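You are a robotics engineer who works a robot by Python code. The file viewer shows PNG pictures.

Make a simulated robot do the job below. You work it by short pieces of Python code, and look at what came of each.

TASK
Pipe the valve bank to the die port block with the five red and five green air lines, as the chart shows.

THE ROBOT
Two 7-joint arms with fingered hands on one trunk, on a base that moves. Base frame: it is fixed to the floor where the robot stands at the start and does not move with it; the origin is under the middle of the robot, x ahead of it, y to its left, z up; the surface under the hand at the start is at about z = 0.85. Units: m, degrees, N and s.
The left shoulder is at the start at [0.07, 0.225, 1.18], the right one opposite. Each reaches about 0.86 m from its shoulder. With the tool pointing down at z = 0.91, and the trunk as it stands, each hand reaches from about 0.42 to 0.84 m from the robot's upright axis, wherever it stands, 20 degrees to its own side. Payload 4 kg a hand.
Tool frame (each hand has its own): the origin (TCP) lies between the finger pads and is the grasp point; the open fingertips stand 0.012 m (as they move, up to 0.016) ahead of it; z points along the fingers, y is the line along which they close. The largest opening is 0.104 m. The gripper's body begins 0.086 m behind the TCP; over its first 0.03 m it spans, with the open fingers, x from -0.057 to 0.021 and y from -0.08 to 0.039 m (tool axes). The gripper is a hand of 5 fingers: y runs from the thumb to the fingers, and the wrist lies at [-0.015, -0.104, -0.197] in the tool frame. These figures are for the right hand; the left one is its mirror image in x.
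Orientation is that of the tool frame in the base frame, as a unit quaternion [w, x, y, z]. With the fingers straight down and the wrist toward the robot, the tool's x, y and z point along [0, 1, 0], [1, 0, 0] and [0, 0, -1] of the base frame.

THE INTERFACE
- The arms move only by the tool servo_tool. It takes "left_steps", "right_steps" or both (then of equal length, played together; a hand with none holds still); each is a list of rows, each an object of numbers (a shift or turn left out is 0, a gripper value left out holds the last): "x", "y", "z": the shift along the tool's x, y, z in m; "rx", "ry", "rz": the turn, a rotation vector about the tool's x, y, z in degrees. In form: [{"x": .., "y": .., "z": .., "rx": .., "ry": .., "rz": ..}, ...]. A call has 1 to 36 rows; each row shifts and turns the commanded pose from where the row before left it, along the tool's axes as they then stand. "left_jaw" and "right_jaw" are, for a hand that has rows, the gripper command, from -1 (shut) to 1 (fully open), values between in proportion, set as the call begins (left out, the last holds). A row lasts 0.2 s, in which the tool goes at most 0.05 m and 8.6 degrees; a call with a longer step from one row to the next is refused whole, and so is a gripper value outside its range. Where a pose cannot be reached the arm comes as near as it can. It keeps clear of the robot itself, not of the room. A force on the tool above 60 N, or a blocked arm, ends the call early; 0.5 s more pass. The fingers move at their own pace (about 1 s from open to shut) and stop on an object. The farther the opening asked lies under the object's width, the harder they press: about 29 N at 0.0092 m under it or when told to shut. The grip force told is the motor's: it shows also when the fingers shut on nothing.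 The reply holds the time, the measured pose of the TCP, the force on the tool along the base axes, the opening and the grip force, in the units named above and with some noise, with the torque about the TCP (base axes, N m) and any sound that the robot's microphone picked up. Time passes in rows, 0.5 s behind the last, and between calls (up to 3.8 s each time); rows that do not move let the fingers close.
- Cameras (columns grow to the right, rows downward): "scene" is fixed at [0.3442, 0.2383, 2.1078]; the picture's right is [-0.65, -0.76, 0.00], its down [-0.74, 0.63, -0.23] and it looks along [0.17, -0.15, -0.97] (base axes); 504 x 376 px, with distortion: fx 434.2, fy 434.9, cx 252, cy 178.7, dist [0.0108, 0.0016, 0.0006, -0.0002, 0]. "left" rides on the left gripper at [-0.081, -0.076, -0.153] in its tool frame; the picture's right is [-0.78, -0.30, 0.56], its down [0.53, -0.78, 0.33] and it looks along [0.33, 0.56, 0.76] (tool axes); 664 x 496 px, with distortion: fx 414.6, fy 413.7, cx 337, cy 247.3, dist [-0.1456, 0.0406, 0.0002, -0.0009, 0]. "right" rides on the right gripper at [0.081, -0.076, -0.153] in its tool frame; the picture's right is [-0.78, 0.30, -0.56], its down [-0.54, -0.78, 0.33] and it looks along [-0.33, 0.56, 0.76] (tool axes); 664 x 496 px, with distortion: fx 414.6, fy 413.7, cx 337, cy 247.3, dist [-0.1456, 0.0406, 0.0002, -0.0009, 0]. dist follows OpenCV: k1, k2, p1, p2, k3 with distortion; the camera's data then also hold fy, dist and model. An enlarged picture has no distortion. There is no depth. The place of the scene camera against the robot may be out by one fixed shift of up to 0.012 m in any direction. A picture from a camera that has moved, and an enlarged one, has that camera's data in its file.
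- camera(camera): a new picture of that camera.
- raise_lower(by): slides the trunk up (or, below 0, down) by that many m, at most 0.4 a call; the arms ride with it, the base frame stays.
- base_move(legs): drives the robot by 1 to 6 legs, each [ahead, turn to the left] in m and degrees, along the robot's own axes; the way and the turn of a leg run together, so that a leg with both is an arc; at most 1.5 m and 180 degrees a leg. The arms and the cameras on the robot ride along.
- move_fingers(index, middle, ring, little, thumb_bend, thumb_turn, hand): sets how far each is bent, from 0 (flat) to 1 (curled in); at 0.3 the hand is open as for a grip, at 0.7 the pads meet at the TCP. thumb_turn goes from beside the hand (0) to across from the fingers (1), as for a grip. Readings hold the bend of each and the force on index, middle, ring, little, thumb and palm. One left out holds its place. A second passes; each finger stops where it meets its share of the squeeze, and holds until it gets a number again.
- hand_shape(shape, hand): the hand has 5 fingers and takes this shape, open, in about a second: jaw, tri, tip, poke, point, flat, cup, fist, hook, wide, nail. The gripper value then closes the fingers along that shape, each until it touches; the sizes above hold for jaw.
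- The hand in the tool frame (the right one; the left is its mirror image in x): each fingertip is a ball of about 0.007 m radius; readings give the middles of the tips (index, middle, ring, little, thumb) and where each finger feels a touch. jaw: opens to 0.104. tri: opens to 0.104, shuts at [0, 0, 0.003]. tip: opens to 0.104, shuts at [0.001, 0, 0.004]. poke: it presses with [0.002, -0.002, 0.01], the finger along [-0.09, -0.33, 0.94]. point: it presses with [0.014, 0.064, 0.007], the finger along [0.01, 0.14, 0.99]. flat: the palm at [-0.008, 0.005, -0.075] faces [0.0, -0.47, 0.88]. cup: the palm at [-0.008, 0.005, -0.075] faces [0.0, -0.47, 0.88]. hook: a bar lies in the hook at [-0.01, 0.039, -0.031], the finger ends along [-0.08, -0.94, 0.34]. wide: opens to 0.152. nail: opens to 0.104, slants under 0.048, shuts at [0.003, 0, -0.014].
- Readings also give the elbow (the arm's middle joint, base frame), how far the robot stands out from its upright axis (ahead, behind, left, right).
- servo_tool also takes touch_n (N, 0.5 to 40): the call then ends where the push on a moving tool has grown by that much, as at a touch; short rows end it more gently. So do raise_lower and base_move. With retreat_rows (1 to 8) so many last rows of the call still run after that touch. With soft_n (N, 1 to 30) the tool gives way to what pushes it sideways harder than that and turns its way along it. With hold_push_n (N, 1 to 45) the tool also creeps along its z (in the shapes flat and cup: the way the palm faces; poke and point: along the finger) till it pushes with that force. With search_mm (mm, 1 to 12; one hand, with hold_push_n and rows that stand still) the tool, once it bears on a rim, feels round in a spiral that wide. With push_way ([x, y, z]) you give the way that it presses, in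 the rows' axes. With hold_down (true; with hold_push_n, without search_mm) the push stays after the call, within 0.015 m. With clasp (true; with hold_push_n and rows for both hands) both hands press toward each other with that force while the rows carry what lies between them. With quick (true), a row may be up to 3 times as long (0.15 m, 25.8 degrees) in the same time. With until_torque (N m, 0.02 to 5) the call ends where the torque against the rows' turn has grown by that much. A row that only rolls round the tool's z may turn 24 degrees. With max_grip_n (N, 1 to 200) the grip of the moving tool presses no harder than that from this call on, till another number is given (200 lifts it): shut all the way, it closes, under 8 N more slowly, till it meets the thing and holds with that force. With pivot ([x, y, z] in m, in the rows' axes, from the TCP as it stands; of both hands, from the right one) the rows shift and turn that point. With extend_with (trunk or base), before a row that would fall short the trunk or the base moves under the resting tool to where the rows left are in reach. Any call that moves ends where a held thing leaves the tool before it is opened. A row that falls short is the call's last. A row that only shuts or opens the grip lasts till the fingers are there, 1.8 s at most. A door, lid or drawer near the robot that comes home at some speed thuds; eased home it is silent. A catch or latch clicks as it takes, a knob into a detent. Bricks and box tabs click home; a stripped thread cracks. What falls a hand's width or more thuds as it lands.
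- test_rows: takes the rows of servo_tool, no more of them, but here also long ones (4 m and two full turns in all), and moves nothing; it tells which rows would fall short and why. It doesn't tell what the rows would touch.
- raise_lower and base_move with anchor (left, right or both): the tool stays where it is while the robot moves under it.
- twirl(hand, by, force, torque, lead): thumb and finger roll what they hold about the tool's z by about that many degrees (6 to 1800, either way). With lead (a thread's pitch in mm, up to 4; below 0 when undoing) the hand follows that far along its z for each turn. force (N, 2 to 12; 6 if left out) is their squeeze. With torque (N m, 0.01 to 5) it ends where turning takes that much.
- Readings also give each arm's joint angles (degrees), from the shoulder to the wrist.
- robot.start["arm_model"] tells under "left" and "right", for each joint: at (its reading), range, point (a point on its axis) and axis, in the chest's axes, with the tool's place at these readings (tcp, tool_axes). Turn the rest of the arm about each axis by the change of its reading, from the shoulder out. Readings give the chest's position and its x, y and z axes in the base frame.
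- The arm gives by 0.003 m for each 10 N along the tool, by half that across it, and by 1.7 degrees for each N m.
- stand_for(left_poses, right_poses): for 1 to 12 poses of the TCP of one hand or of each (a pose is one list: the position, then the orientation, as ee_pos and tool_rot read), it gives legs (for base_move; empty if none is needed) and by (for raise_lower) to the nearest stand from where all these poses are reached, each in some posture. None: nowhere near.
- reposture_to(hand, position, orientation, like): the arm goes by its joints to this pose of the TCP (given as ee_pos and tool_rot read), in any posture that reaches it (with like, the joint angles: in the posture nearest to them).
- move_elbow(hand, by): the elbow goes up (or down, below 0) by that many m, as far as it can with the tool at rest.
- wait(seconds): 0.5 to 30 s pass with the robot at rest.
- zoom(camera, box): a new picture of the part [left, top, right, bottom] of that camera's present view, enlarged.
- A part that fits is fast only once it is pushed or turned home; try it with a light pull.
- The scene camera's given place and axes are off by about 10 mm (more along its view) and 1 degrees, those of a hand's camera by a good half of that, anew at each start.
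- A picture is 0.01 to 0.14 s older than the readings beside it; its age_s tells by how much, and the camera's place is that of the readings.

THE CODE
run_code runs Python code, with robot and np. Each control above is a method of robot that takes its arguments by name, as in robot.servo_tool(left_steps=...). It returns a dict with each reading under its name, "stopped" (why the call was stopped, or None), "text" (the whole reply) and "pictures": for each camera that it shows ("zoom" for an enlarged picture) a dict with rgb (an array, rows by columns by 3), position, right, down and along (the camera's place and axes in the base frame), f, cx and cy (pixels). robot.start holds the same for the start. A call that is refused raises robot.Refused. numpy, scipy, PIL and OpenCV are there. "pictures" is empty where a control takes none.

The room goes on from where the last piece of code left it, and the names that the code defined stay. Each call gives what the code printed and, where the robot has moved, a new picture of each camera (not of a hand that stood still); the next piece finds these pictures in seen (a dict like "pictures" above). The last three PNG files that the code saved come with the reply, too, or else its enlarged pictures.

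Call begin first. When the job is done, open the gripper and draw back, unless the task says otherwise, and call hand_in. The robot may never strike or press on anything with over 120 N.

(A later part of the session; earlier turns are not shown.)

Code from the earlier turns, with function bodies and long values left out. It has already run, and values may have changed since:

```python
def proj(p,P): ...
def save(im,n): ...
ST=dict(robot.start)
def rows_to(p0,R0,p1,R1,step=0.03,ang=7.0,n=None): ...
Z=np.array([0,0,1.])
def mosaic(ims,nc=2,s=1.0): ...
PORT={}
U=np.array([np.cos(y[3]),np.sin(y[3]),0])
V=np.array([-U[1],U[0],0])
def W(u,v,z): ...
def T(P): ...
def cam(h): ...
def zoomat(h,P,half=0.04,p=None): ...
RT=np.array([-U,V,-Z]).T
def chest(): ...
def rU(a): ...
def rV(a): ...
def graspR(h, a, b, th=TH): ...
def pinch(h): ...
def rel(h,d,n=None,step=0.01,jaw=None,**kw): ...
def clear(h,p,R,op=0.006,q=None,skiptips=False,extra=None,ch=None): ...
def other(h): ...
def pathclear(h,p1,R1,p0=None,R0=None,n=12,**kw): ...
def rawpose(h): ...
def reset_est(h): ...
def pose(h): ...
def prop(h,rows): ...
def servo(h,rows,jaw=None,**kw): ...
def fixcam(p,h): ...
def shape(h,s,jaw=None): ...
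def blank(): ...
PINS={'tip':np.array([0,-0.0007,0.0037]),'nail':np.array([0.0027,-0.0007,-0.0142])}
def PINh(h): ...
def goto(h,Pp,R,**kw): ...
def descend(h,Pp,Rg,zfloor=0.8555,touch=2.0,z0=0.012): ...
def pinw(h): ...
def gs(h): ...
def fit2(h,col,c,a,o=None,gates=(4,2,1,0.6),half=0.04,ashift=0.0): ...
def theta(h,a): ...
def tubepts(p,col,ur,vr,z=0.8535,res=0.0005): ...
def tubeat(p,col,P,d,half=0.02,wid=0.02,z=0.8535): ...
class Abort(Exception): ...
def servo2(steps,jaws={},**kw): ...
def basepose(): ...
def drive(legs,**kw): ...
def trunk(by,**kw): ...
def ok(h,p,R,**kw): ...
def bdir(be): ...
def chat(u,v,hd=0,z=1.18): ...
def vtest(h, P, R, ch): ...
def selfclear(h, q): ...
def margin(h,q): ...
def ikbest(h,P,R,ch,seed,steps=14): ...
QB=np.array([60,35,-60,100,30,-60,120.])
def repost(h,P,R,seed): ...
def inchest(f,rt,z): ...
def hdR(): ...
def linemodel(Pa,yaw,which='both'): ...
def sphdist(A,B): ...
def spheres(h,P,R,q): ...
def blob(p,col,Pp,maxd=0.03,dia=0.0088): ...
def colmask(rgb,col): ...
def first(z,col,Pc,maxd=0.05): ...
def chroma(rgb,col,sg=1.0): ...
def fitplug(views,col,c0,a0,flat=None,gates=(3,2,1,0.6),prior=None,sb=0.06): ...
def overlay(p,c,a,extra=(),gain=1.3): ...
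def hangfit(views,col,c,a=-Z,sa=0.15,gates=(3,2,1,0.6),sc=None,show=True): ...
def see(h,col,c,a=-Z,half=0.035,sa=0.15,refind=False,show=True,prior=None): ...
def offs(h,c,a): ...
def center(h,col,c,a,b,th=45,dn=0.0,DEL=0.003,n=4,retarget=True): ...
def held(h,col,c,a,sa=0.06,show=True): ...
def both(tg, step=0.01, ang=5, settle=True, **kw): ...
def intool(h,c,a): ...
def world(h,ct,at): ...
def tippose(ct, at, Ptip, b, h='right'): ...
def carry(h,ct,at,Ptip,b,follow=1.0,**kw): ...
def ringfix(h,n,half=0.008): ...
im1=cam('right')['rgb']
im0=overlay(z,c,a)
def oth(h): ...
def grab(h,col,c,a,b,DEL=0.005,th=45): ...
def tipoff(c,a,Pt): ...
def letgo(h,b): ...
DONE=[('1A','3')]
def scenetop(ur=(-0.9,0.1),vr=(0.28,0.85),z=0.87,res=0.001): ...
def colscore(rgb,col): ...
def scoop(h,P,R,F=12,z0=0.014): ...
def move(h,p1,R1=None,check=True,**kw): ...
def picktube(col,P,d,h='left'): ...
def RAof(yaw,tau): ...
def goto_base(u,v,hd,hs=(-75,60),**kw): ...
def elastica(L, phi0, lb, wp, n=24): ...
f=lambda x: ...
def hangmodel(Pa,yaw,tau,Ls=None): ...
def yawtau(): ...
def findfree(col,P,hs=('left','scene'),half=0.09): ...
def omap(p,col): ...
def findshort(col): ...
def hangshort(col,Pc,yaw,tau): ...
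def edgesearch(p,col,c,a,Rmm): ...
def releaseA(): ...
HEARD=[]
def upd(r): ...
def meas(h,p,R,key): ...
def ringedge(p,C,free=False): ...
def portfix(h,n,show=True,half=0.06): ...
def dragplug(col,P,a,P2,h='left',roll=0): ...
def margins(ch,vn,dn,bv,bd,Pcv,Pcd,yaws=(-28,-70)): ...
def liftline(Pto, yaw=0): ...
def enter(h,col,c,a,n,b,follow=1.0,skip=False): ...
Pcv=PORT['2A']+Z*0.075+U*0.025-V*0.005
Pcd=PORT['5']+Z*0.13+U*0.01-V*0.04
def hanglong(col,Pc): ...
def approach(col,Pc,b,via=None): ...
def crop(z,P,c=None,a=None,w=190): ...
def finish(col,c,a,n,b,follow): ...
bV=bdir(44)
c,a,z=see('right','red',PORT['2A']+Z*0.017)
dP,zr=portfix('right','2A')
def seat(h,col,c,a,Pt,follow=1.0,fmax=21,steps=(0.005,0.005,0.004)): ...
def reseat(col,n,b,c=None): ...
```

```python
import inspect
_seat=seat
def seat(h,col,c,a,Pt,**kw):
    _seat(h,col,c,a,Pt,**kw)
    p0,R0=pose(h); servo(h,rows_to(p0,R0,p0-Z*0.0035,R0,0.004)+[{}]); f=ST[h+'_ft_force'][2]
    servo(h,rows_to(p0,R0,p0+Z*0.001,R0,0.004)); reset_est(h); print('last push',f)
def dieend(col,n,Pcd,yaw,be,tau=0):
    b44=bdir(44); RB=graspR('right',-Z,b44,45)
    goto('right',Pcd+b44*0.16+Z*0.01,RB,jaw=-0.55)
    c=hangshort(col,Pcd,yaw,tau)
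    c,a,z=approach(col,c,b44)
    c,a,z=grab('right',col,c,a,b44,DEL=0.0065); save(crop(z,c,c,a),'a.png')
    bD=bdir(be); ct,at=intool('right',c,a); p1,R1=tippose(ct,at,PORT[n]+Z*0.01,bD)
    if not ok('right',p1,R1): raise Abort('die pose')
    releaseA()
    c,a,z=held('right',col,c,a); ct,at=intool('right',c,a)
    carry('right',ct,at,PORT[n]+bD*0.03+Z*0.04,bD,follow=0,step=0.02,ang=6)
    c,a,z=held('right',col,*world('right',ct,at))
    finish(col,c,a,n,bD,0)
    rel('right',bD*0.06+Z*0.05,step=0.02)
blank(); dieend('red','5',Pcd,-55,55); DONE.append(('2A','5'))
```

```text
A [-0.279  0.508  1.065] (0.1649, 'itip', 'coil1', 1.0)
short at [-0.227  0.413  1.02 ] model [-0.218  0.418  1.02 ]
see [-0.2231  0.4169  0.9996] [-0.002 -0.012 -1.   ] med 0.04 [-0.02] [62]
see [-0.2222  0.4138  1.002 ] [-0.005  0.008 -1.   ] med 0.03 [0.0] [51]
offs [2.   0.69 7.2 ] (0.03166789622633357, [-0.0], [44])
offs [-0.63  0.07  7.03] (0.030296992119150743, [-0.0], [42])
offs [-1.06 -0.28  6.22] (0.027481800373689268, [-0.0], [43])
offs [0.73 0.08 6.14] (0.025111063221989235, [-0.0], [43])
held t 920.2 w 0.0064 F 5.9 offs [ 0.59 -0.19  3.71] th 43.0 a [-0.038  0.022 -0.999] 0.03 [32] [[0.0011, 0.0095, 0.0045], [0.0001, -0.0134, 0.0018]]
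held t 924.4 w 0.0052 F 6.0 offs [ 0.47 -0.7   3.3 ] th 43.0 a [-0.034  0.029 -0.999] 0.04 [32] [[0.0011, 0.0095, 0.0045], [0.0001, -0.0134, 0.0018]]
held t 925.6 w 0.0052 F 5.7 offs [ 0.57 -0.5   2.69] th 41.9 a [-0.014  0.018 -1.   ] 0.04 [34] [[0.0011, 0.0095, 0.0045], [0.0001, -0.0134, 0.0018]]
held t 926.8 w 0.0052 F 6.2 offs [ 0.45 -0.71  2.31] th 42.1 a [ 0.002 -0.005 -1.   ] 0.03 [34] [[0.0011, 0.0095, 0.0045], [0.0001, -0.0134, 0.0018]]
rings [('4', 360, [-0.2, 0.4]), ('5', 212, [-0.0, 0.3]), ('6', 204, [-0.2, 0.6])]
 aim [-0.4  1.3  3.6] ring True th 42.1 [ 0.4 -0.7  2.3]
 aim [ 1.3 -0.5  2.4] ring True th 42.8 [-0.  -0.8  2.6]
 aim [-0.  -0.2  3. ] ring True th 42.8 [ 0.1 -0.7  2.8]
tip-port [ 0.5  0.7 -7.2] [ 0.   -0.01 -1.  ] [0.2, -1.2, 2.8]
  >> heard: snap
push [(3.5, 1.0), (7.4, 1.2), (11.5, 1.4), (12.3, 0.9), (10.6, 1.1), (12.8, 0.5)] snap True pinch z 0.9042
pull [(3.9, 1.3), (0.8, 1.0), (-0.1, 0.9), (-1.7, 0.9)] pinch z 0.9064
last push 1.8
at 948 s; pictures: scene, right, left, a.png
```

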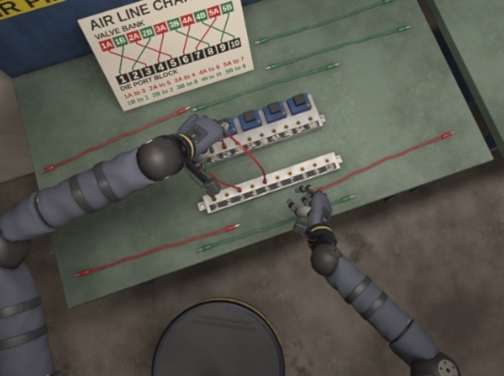

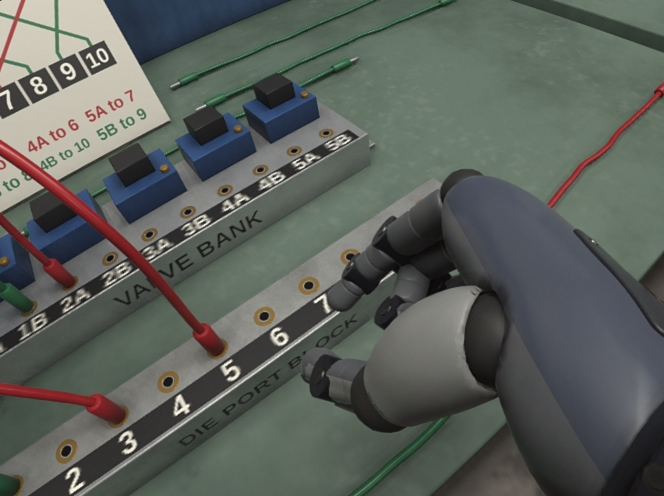

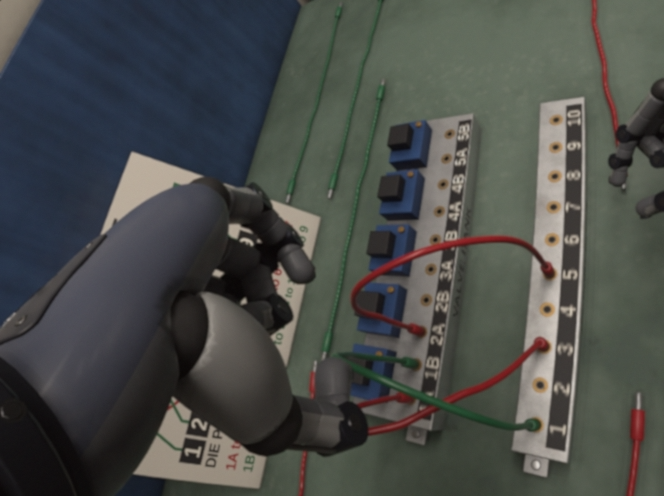

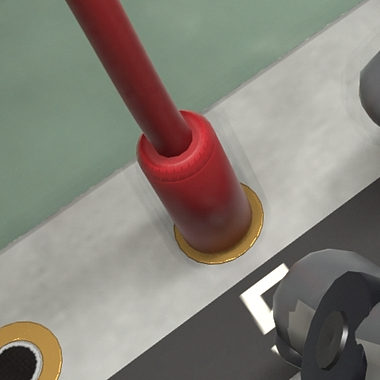

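```python
for n in ('2B','3A','3B'):
    print(n,[ (be,clear('right',PORT[n]+Z*0.016-graspR('right',-Z,bdir(be),45)@PINS['tip'],graspR('right',-Z,bdir(be),45),op=0.004)[0]) for be in (20,28,35,44)])
goto('right',W(-0.12,0.30,1.05),graspR('right',-Z,bdir(44),45))
RA=RAof(-10,0); servo('left',[{}]*2,jaw=-0.9)
goto('left',W(-0.19,0.53,1.17),RA); goto('left',W(-0.19,0.535,1.01),RA,step=0.02)
im0=cam('right')['rgb']
r=rel('left',W(-0.13,0.0,0.0),step=0.01,touch_n=4); gs('left'); im1=cam('right')['rgb']
rel('left',W(0.03,0,0.03),step=0.01); rel('left',Z*0.14,step=0.025)
save(mosaic([im0[:380,:450],im1[:380,:450]],2,0.9),'a.png')
```

```text
2B [(20, -0.0029), (28, -0.0017), (35, 0.0005), (44, 0.003)]
3A [(20, -0.006), (28, -0.0035), (35, -0.001), (44, 0.0026)]
3B [(20, -0.0029), (28, -0.0017), (35, 0.0005), (44, 0.003)]
left hand would fall short: row 6 (row 6: the arm would meet the robot's body; short by 0.004 m and 1.0 degrees; no clear posture reaches the last pose from here; it does with the base 0.1 m ahead and 0.0 to the left; it does with the tool turned by [-15.0, -3
Traceback (most recent call last):
  File "code97", line 6, in <module>
    goto('left',W(-0.19,0.53,1.17),RA); goto('left',W(-0.19,0.535,1.01),RA,step=0.02)
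    ~~~~^^^^^^^^^^^^^^^^^^^^^^^^^^^^^^
  File "code30", line 7, in goto
    def goto(h,Pp,R,**kw): return move(h,np.array(Pp)-R@PINh(h),R,**kw)
                                  ~~~~^^^^^^^^^^^^^^^^^^^^^^^^^^^^^^^^^
  File "code73", line 6, in move
    if not ok(h,P,R): raise Abort('unreachable')
                      ^^^^^^^^^^^^^^^^^^^^^^^^^^
Abort: unreachable
at 951 s; pictures: scene, right, left
```

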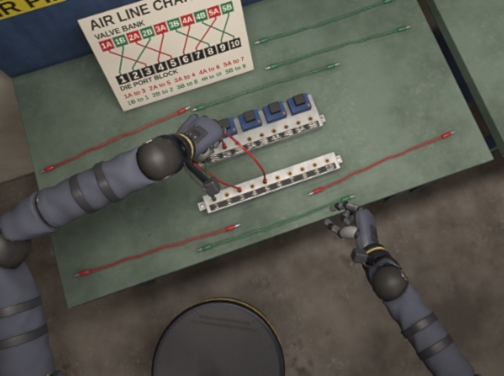

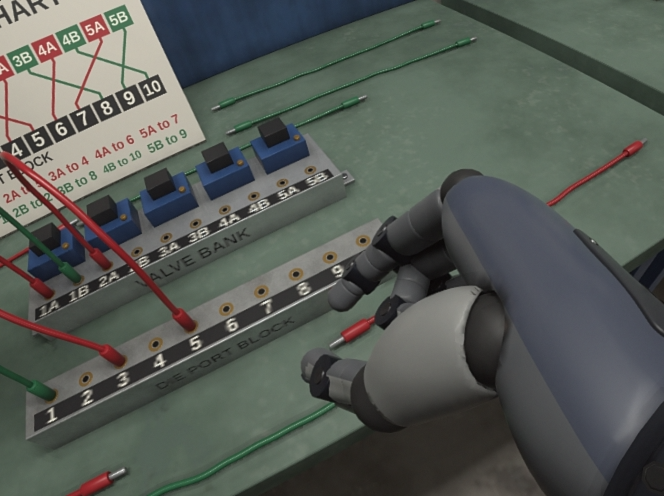

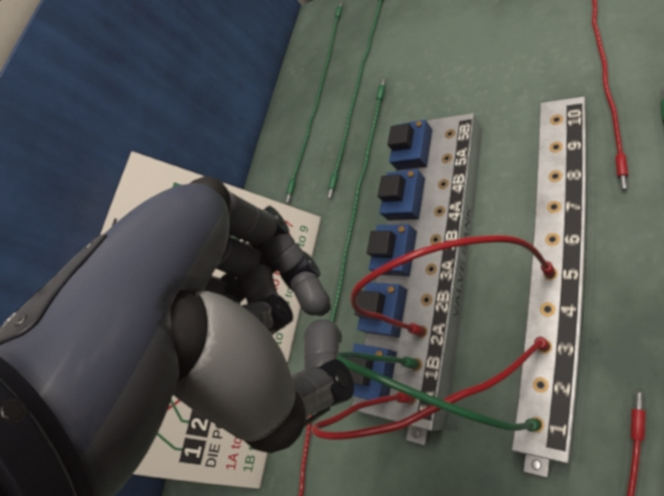

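```python
rel('left',W(-0.12,0,0.02),step=0.03)
RN=rV(10)@RT
print(pathclear('right',W(-0.30,0.51,1.0),RN))
goto('right',W(-0.15,0.45,1.05),RN,jaw=-0.8); goto('right',W(-0.19,0.51,1.0),RN,step=0.02)
im0=cam('left')['rgb']
r=rel('right',W(-0.13,0.0,0.0),step=0.01,touch_n=4); gs('right'); im1=cam('left')['rgb']
rel('right',W(0.12,0,0.0),step=0.012); rel('right',W(0.06,-0.12,0.08),step=0.025); upd(robot.wait(seconds=1))
save(mosaic([im0[100:,300:],im1[100:,300:]],2,0.9),'a.png')
```

```text
(0.0993, 'ttip', 'die', 1.0)
right t 962.5 w 0.0095 F 0.0 f [-0.2, 0.1, 0.2] touch []
at 968 s; pictures: scene, right, left, a.png
```

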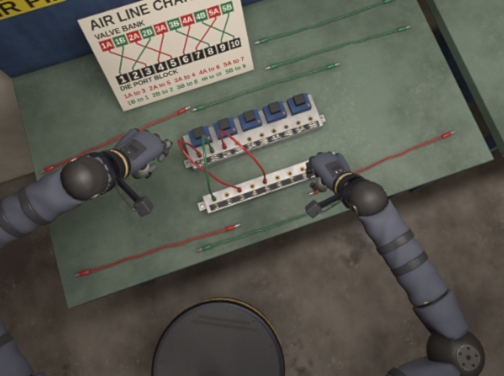

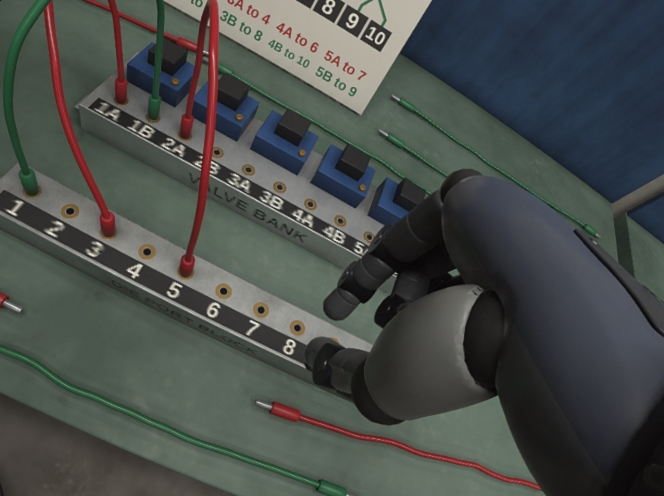

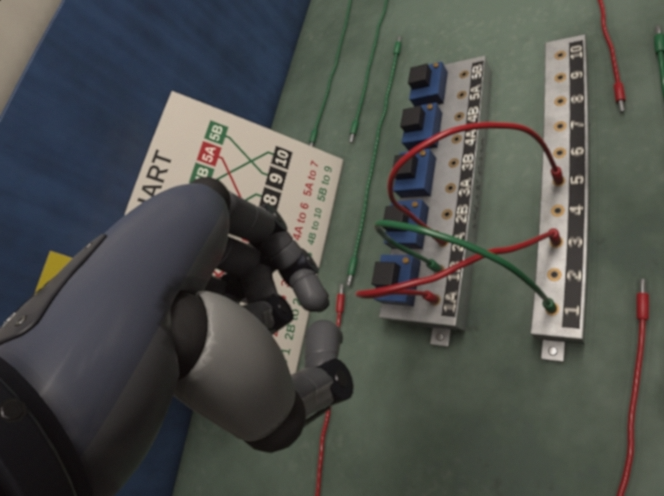

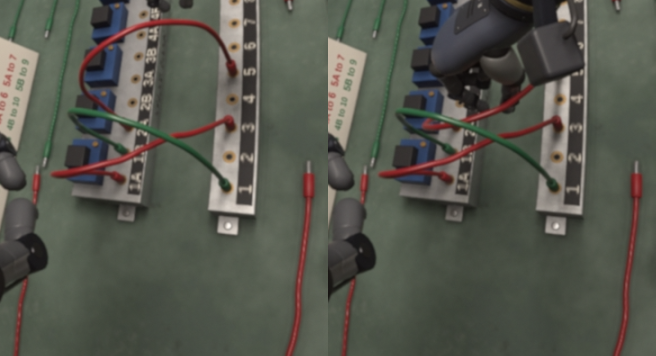

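```python
Pcv=PORT['2B']+Z*0.075+U*0.035-V*0.005; Pcd=W(-0.325,0.41,1.045)
for bs in ((-0.60,-0.07,-27),(-0.58,-0.07,-32),(-0.55,-0.08,-30),(-0.62,-0.06,-36)): print(np.round(bs,2),margins(chat(*bs,1.27),'2B','2',44,90,Pcv,Pcd,(-35,-85)))
def parkB():
    R=hdR()@graspR('right',-Z,bdir(25),45); goto('right',inchest(0.45,0.30,max(1.16,ST['chest position'][2]-0.08)),R,jaw=-0.55)
def parkA(z=1.2):
    goto('left',inchest(0.50,-0.18,z),hdR()@RT,jaw=-0.6)
parkB(); parkA()
goto_base(-0.27,-0.15,-30)
goto('left',W(-0.18,0.338,1.0),RT)
Pt_,d,Rg=picktube('green',W(-0.152,0.339,0.8535),U)
z=zoomat('left',pinw('left'),0.04); save(crop(z,pinw('left')),'a.png')
```

```text
[ -0.6   -0.07 -27.  ] [ 38  44  25  24  15  21 -99  47]
[ -0.58  -0.07 -32.  ] [28 34 29 23 13 37 22 59]
[ -0.55  -0.08 -30.  ] [28 34 28 21 10 39 27 58]
[ -0.62  -0.06 -36.  ] [23 30 32 26 17 37 16 59]
[[-0.22, 0.0], [0.0, -48.29], [0.44, 0.0], [0.0, 45.0]]
base [ -0.274  -0.15  -29.345] 
tube [-0.152   0.3377] [0.999 0.037] width 0.0065
clear (-0.0022, 'index', 'table')
touch
down [[-0.1528, 0.3572, 0.8575], [-0.1521, 0.3216, 0.8587]] [-0.4, -0.1, 1.1] [[-0.0062, 0.0123, -0.0067], None, None, None, None]
left t 989.9 w 0.0 F 11.9 f [0.1, 0.7, 3.1] touch [[-0.0062, 0.0089, -0.0058]]
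left t 991.6 w 0.0 F 20.1 f [0.2, -0.6, -0.5] touch []
at 992 s; pictures: scene, right, left, a.png
```

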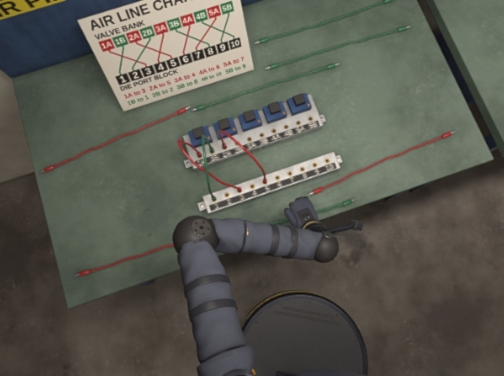

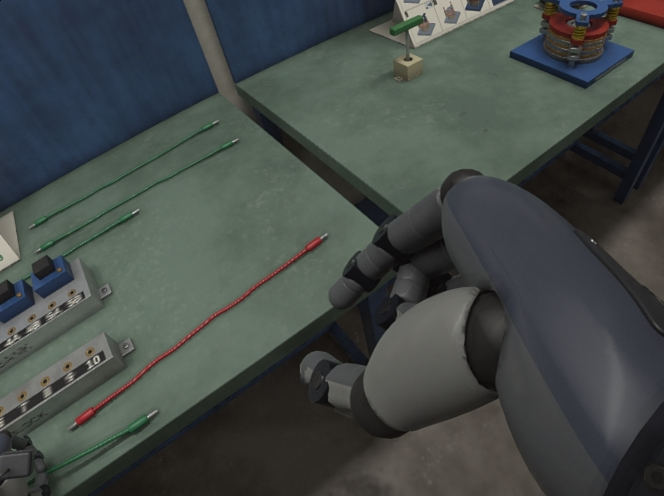

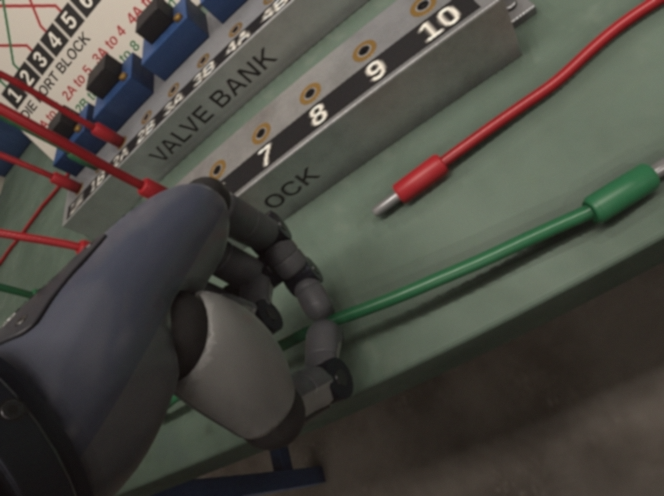

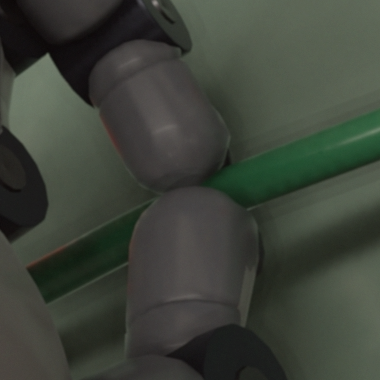

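```python
blank()
liftline(W(-0.13,0.36,1.43),-32)
goto_base(-0.60,-0.07,-33); print(T(pinw('left')),yawtau(),T(pinw('right')))
hanglong('green',Pcv)
bV=bdir(42)
c,a,z=approach('green',Pcv,bV,via=Z*0.02+bV*0.04+U*0.07)
```

```text
left t 999.8 w 0.0 F 20.0 f [-0.4, -0.9, -0.7] touch []
[[0.0, -45.62], [-0.45, 0.0], [0.0, 45.0], [0.23, 0.0], [0.0, -3.0]]
base [ -0.612  -0.072 -33.376] 
[-0.4324  0.4237  1.4301] (np.float64(-35.97863807789286), np.float64(44.585181720074665)) [-0.116   0.1396  1.2073]
long plug from the model only None
long off [-0.072  0.053 -0.267]
left hand would fall short: row 6 (row 6: the arm is stretched; short by 0.022 m and 0.0 degrees; the last pose is in reach with the trunk moved by 0.05 m; with extend_with the robot looks for a place from which the rows are in reach)
Traceback (most recent call last):
  File "code100", line 5, in <module>
    hanglong('green',Pcv)
    ~~~~~~~~^^^^^^^^^^^^^
  File "code93", line 9, in hanglong
    p,R=pose('left'); move('left',p+d*[1,1,0],R,step=0.012); upd(robot.wait(seconds=0.5))
                      ~~~~^^^^^^^^^^^^^^^^^^^^^^^^^^^^^^^^^
  File "code73", line 6, in move
    if not ok(h,P,R): raise Abort('unreachable')
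                      ^^^^^^^^^^^^^^^^^^^^^^^^^^
Abort: unreachable
at 1023 s; pictures: scene, right, left, a.png
```

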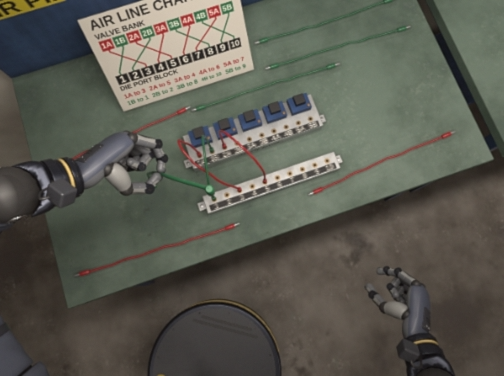

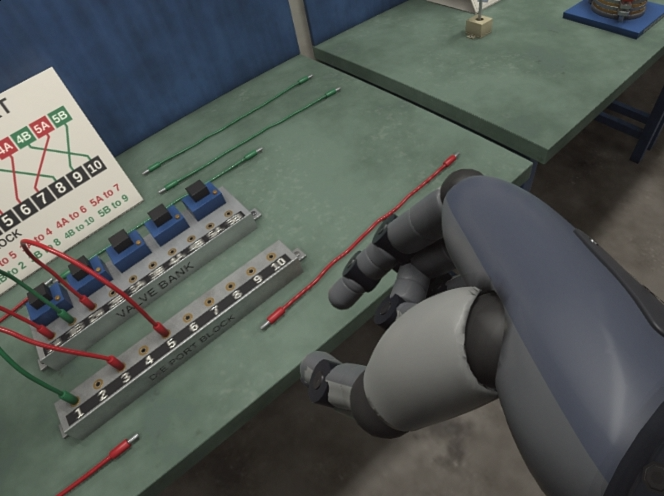

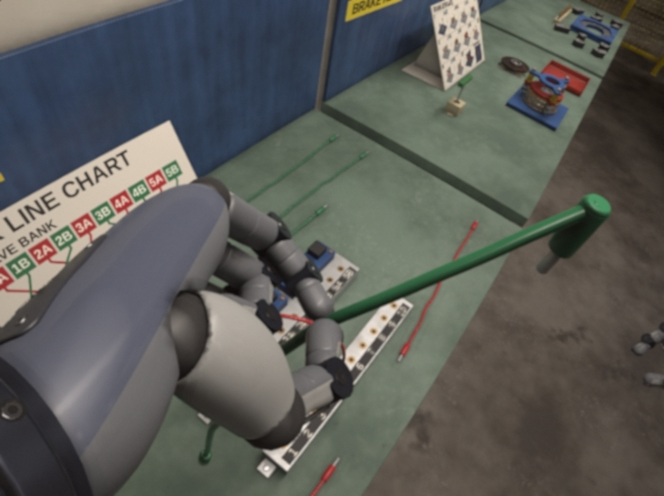

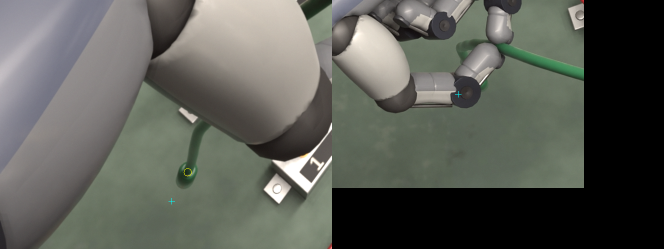

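```python
import inspect
names=['hanglong','approach','grab','finish','dieend','seat','enter','letgo','reseat','picktube','liftline','parkA','parkB','goto_base','margins','chat','trunk','hangshort','findfree','releaseA','hangmodel','center','held','see','look','bestlook']
import time
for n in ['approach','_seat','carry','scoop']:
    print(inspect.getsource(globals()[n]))
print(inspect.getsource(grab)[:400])
trunk(0.06,anchor='both')
print(ST['chest position'],T(pinw('left')),T(pinw('right')),ST['left_joint angles'],ST['right_joint angles'])
gs('left')
print(margins(chest(),'2B','2',42,90,Pcv,Pcd,(-36,-85)))
```

```text
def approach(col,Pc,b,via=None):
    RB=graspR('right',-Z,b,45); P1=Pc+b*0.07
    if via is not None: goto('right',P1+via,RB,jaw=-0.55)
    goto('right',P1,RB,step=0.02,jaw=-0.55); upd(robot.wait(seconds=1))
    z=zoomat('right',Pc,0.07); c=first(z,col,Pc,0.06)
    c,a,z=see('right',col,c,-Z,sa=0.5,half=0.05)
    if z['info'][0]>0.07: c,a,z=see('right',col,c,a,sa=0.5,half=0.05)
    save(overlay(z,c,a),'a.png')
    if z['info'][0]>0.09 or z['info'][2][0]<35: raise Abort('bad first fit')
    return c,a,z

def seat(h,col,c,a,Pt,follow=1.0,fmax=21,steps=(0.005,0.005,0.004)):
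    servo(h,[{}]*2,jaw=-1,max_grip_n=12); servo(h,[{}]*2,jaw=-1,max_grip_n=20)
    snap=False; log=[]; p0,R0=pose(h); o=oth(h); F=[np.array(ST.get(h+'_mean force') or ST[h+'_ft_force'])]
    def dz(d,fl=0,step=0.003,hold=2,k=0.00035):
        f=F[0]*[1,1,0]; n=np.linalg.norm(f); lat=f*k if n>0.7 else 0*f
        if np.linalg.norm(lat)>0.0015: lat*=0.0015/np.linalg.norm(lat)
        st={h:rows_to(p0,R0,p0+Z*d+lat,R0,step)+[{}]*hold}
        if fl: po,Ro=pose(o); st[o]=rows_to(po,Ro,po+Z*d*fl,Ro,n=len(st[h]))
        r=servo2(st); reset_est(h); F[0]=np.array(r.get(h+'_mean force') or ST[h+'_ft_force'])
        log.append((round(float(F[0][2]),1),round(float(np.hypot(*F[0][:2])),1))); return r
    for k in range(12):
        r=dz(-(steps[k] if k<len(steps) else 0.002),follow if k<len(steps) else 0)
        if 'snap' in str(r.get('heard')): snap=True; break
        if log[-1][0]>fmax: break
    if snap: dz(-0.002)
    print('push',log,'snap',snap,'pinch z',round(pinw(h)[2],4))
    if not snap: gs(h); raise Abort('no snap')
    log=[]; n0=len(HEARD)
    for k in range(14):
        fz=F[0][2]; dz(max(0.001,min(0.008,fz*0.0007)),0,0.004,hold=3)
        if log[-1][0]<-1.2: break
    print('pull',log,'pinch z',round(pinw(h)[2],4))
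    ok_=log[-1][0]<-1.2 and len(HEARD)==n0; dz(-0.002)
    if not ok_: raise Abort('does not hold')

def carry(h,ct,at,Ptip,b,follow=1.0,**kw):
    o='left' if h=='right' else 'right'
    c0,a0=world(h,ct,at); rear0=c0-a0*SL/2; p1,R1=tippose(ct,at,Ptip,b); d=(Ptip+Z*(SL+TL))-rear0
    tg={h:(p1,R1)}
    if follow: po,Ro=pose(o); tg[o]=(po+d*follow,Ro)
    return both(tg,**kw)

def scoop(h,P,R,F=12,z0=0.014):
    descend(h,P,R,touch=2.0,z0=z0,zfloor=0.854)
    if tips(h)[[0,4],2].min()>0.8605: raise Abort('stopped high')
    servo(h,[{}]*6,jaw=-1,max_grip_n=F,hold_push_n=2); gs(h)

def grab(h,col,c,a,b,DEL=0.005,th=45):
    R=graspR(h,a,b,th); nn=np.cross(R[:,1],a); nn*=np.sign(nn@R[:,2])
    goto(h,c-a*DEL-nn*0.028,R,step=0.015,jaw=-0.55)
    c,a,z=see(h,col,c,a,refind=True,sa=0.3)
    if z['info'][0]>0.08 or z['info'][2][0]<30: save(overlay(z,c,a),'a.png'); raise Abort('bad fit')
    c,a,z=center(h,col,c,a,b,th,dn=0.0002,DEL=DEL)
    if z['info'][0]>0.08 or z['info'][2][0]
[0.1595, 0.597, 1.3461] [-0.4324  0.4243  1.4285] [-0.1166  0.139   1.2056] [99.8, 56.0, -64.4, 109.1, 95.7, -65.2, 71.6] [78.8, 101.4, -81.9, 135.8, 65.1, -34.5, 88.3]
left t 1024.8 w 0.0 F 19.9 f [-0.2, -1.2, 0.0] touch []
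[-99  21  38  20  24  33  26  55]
at 1025 s; pictures: scene
```

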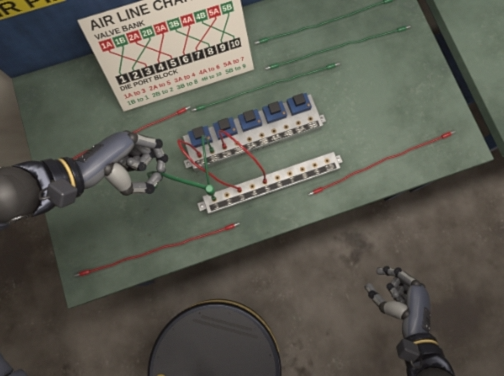

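```python
hanglong('green',Pcv)
trunk(-0.06,anchor='both')
print(ST['chest position'],T(pinw('left')))
print(margins(chest(),'2B','2',42,90,Pcv,Pcd,(-36,-85)))
z=zoomat('left',Pcv,0.1); save(overlay(z,None,None,[Pcv]),'b.png')
```

```text
long plug from the model only None
long off [-0.072  0.053 -0.268]
[0.1591, 0.5971, 1.2883] [-0.157   0.5366  1.2352]
[ 21  30  33  25  19  32 -99  56]
at 1038 s; pictures: scene, left, a.png, b.png
```

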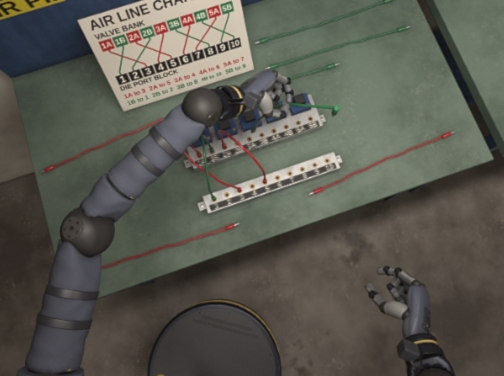

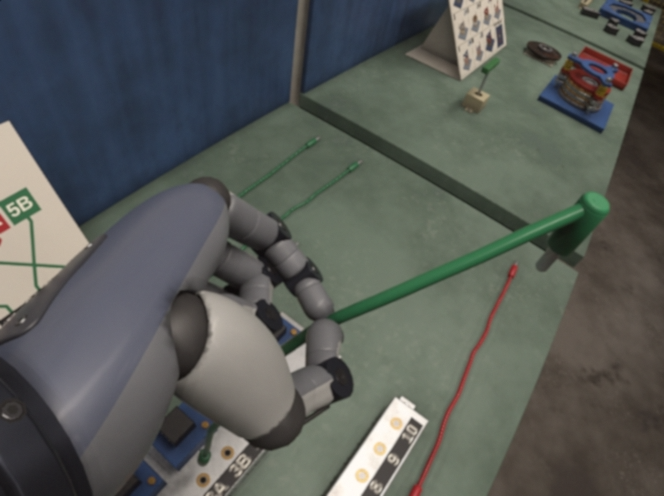

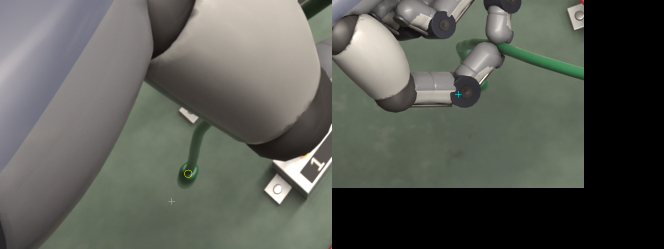

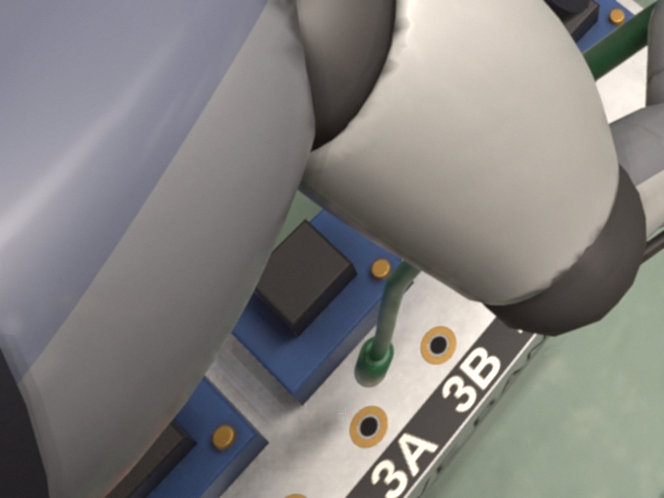

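```python
bV=bdir(42)
Pc2=Pcv+V*0.012+U*0.012
RB=graspR('right',-Z,bV,45)
P1=Pc2+bV*0.07+Z*0.02+bV*0.04+U*0.07
print(pathclear('right',P1-RB@PINh('right'),RB))
c,a,z=approach('green',Pc2,bV,via=Z*0.02+bV*0.04+U*0.07)
```

```text
(0.0895, 'itip', 'bank', 1.0)
see [-0.2122  0.5974  0.9535] [-0.136  0.14  -0.981] med 0.03 [-0.0] [43]
at 1045 s; pictures: scene, right, a.png
```

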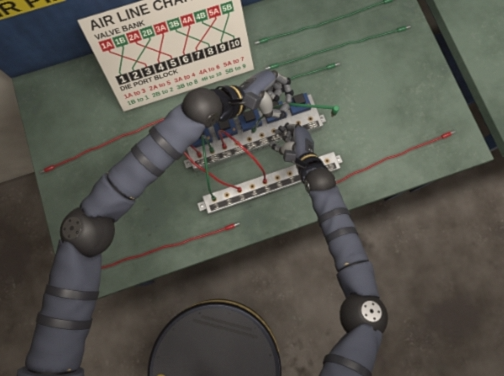

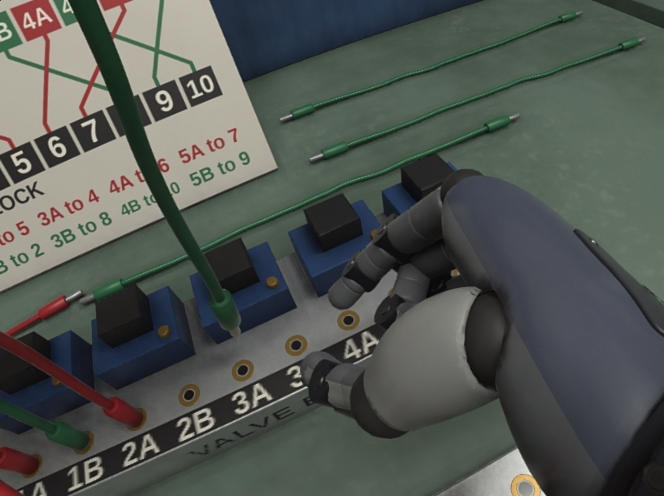

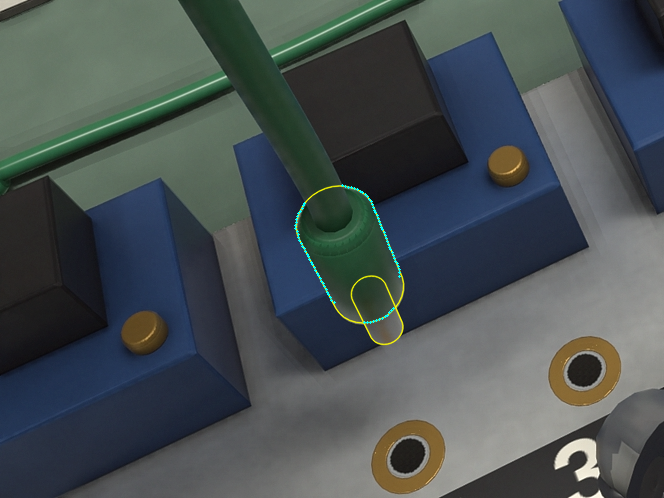

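```python
R_=graspR('right',-Z,bV,45)
print(clear('right',c+Z*0.006-R_@PINh('right'),R_,op=0.02))
a=(a-Z)/np.linalg.norm(a-Z)
c,a,z=grab('right','green',c,a,bV,DEL=0.006); save(crop(z,c,c,a),'a.png')
```

```text
(0.0194, 'itip', 'coil2')
see [-0.213   0.5968  0.9535] [-0.133  0.142 -0.981] med 0.02 [-0.0] [37]
offs [0.62 0.3  4.63] (0.015607383190336624, [-0.0], [32])
offs [-0.51  0.27  6.06] (0.015537381893696042, [-0.0], [31])
offs [-0.64  0.09  6.68] (0.01815694285090745, [-0.0], [31])
offs [-0.14 -0.29  6.73] (0.015422486511120676, [-0.0], [31])
held t 1051.1 w 0.0047 F 6.1 offs [ 2.3  -0.83  6.51] th 44.9 a [-0.137  0.141 -0.98 ] 0.05 [25] [[0.0016, 0.0093, 0.0055], [-0.0003, -0.0123, 0.0027]]
right t 1051.1 w 0.0047 F 6.1 f [0.4, -0.5, -0.4] touch [[0.0024, 0.0037, 0.0053], [0.0004, -0.0072, 0.0037]]
Traceback (most recent call last):
  File "code107", line 5, in <module>
    c,a,z=grab('right','green',c,a,bV,DEL=0.006); save(crop(z,c,c,a),'a.png')
          ~~~~^^^^^^^^^^^^^^^^^^^^^^^^^^^^^^^^^^
  File "code68", line 13, in grab
    if len(t)<2 or z['info'][0]>0.1 or abs(offs(h,c,a)[0])>1.5: gs(h); save(overlay(z,c,a),'a.png'); raise Abort('bad grip')
                                                                                                     ^^^^^^^^^^^^^^^^^^^^^^^
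Abort: bad grip
at 1051 s; pictures: scene, right, a.png
```

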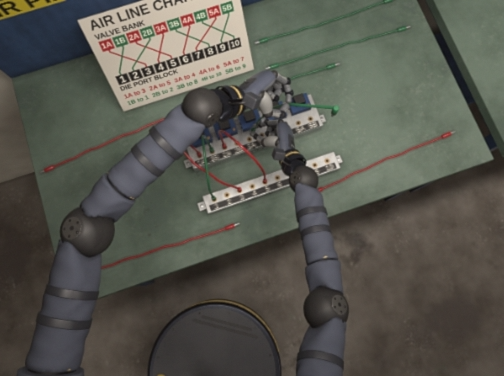

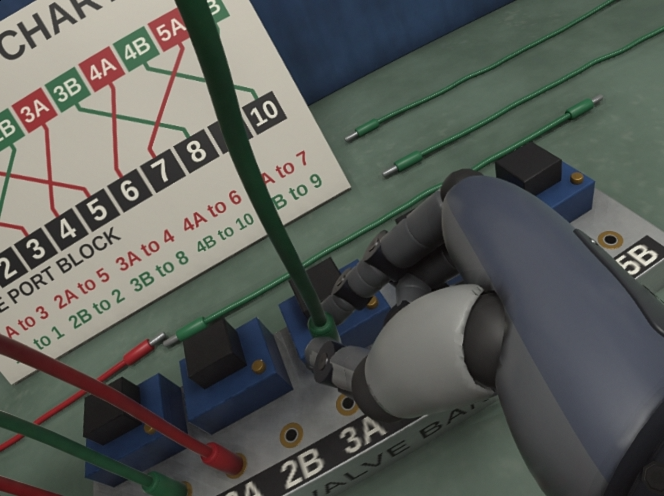

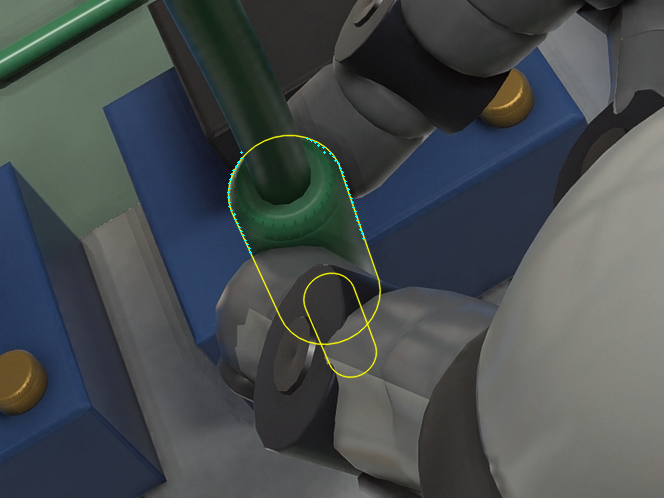

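```python
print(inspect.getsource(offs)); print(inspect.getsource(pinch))
servo('right',[{}]*4,jaw=-0.55); upd(robot.wait(seconds=1))
c,a,z=see('right','green',c,a,sa=0.3); print(offs('right',c,a))
c,a,z=center('right','green',c,a,bV,45,dn=0.0,DEL=0.006)
save(overlay(z,c,a),'b.png')
servo('right',[{}]*5,jaw=-1,max_grip_n=3); c,a,z=held('right','green',c,a); servo('right',[{}]*3,jaw=-1,max_grip_n=6)
c,a,z=held('right','green',c,a); gs('right'); save(overlay(z,c,a),'a.png')
```

```text
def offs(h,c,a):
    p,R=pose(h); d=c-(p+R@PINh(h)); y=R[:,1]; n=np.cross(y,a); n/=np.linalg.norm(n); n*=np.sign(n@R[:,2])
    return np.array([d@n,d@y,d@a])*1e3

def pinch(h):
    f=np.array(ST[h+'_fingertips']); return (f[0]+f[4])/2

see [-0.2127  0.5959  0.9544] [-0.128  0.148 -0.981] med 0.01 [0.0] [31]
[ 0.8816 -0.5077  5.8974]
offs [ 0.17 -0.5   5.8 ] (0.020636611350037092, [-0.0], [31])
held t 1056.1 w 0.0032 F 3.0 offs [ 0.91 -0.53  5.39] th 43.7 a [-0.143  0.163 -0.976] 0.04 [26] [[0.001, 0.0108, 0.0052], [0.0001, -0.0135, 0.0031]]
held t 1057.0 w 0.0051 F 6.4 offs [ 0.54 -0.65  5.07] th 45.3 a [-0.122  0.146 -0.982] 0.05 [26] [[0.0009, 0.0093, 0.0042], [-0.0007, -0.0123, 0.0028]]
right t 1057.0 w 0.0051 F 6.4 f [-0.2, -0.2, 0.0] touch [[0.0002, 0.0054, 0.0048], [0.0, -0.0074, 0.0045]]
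at 1057 s; pictures: scene, b.png, a.png
```

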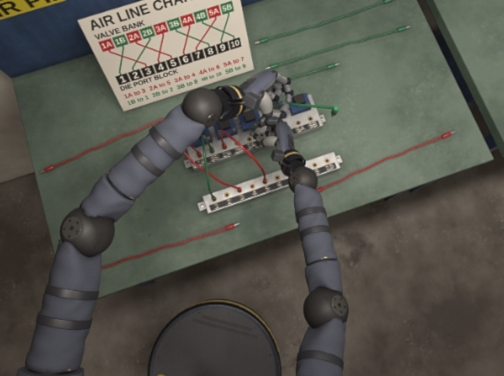

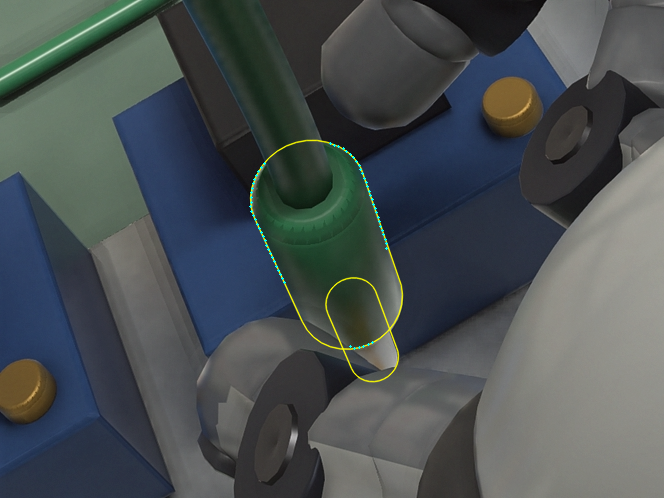

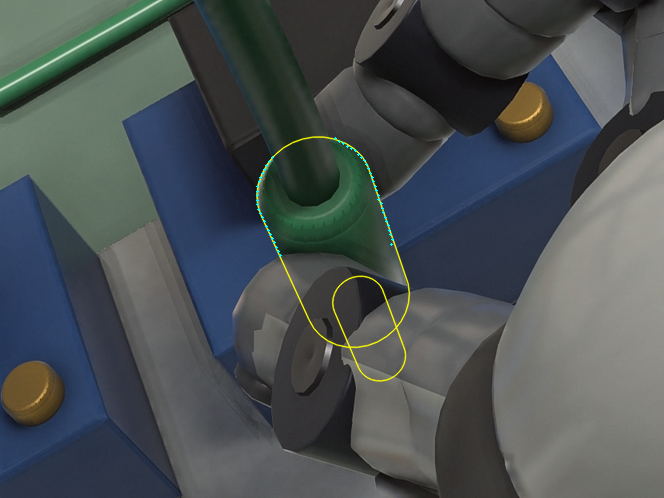

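```python
finish('green',c,a,'2B',bV,1.0)
rel('right',bV*0.05+Z*0.06+U*0.04,step=0.02); DONE.append('2B'); print(DONE,HEARD[-3:])
```

```text
held t 1058.8 w 0.0052 F 5.8 offs [ 0.8  -0.81  4.72] th 42.1 a [-0.042  0.036 -0.998] 0.03 [21] [[0.0009, 0.0093, 0.0042], [-0.0007, -0.0123, 0.0028]]
rings [('2A', 180, [0.7, 0.4]), ('3A', 324, [0.6, 0.3])]
Traceback (most recent call last):
  File "code109", line 2, in <module>
    finish('green',c,a,'2B',bV,1.0)
    ~~~~~~^^^^^^^^^^^^^^^^^^^^^^^^^
  File "code93", line 24, in finish
    c,a,Pt,z=enter('right',col,c,a,n,b,follow=follow)
             ~~~~~^^^^^^^^^^^^^^^^^^^^^^^^^^^^^^^^^^^
  File "code92", line 31, in enter
    if z['info'][0]>0.1 or z['info'][2][0]<12: save(overlay(z,c,a),'a.png'); raise Abort('plug not seen well')
                                                                             ^^^^^^^^^^^^^^^^^^^^^^^^^^^^^^^^^
Abort: plug not seen well
at 1060 s; pictures: scene, right, left, a.png
```

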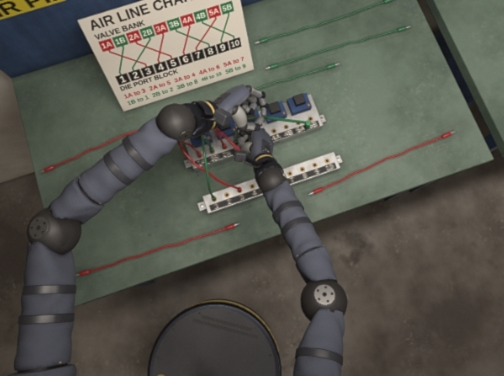

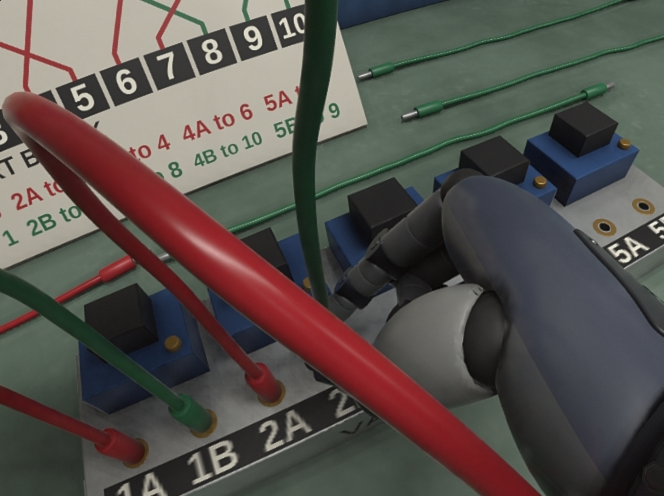

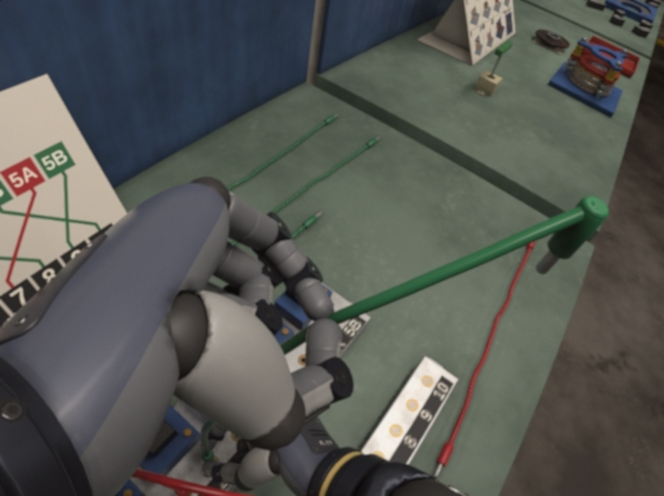

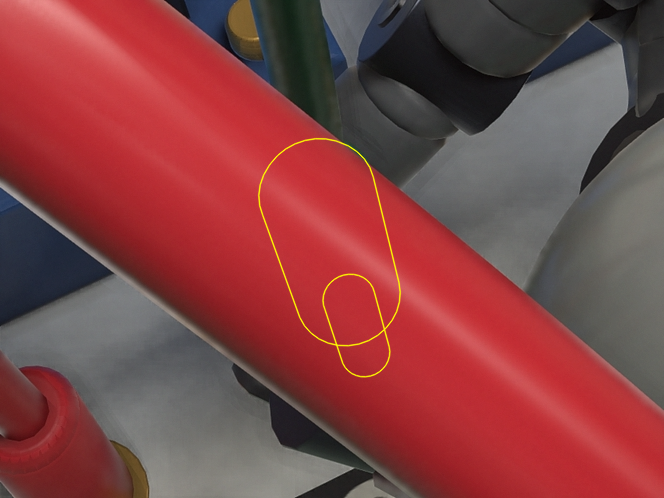

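```python
for be in (28,32,36,42,48,54):
    R_=graspR('right',-Z,bdir(be),45); P_=PORT['2B']+Z*0.019-R_@PINh('right')
    print(be,clear('right',P_,R_,op=0.008),clear('right',P_,R_,op=0.018),round(ikbest('right',P_,R_,chest(),QB,steps=8)[1]))
print(T(pinw('right')),T(PORT['2B']))
```

```text
28 (-0.0024, 'index', 'blue2') (-0.0066, 'index', 'blue2') -99
32 (-0.0026, 'index', 'blue2') (-0.0084, 'index', 'blue2') -99
36 (-0.0021, 'index', 'blue2') (-0.0084, 'index', 'blue2') 18
42 (-0.0001, 'index', 'blue2') (-0.0054, 'index', 'blue2') 23
48 (0.0025, 'index', 'blue2') (-0.0022, 'index', 'blue2') 24
54 (0.0054, 'index', 'blue2') (0.0006, 'itip', 'blue2') 24
[-0.2647  0.5942  0.928 ] [-0.2655  0.5946  0.89  ]
at 1060 s; pictures: none, as the robot has not moved
```

```python
p,R=pose('right'); a=-Z; c=p+R@PINh('right')+a*0.0047+(-bV)*0.0008-R[:,1]*0.0008
ct,at=intool('right',c,a)
bV2=bdir(52)
carry('right',ct,at,PORT['2B']+Z*0.006,bV2,follow=0,step=0.005,ang=3)
c,a=world('right',ct,at); z=zoomat('right',c,0.035); save(overlay(z,c,a),'a.png')
```

```text
at 1061 s; pictures: scene, right, a.png
```

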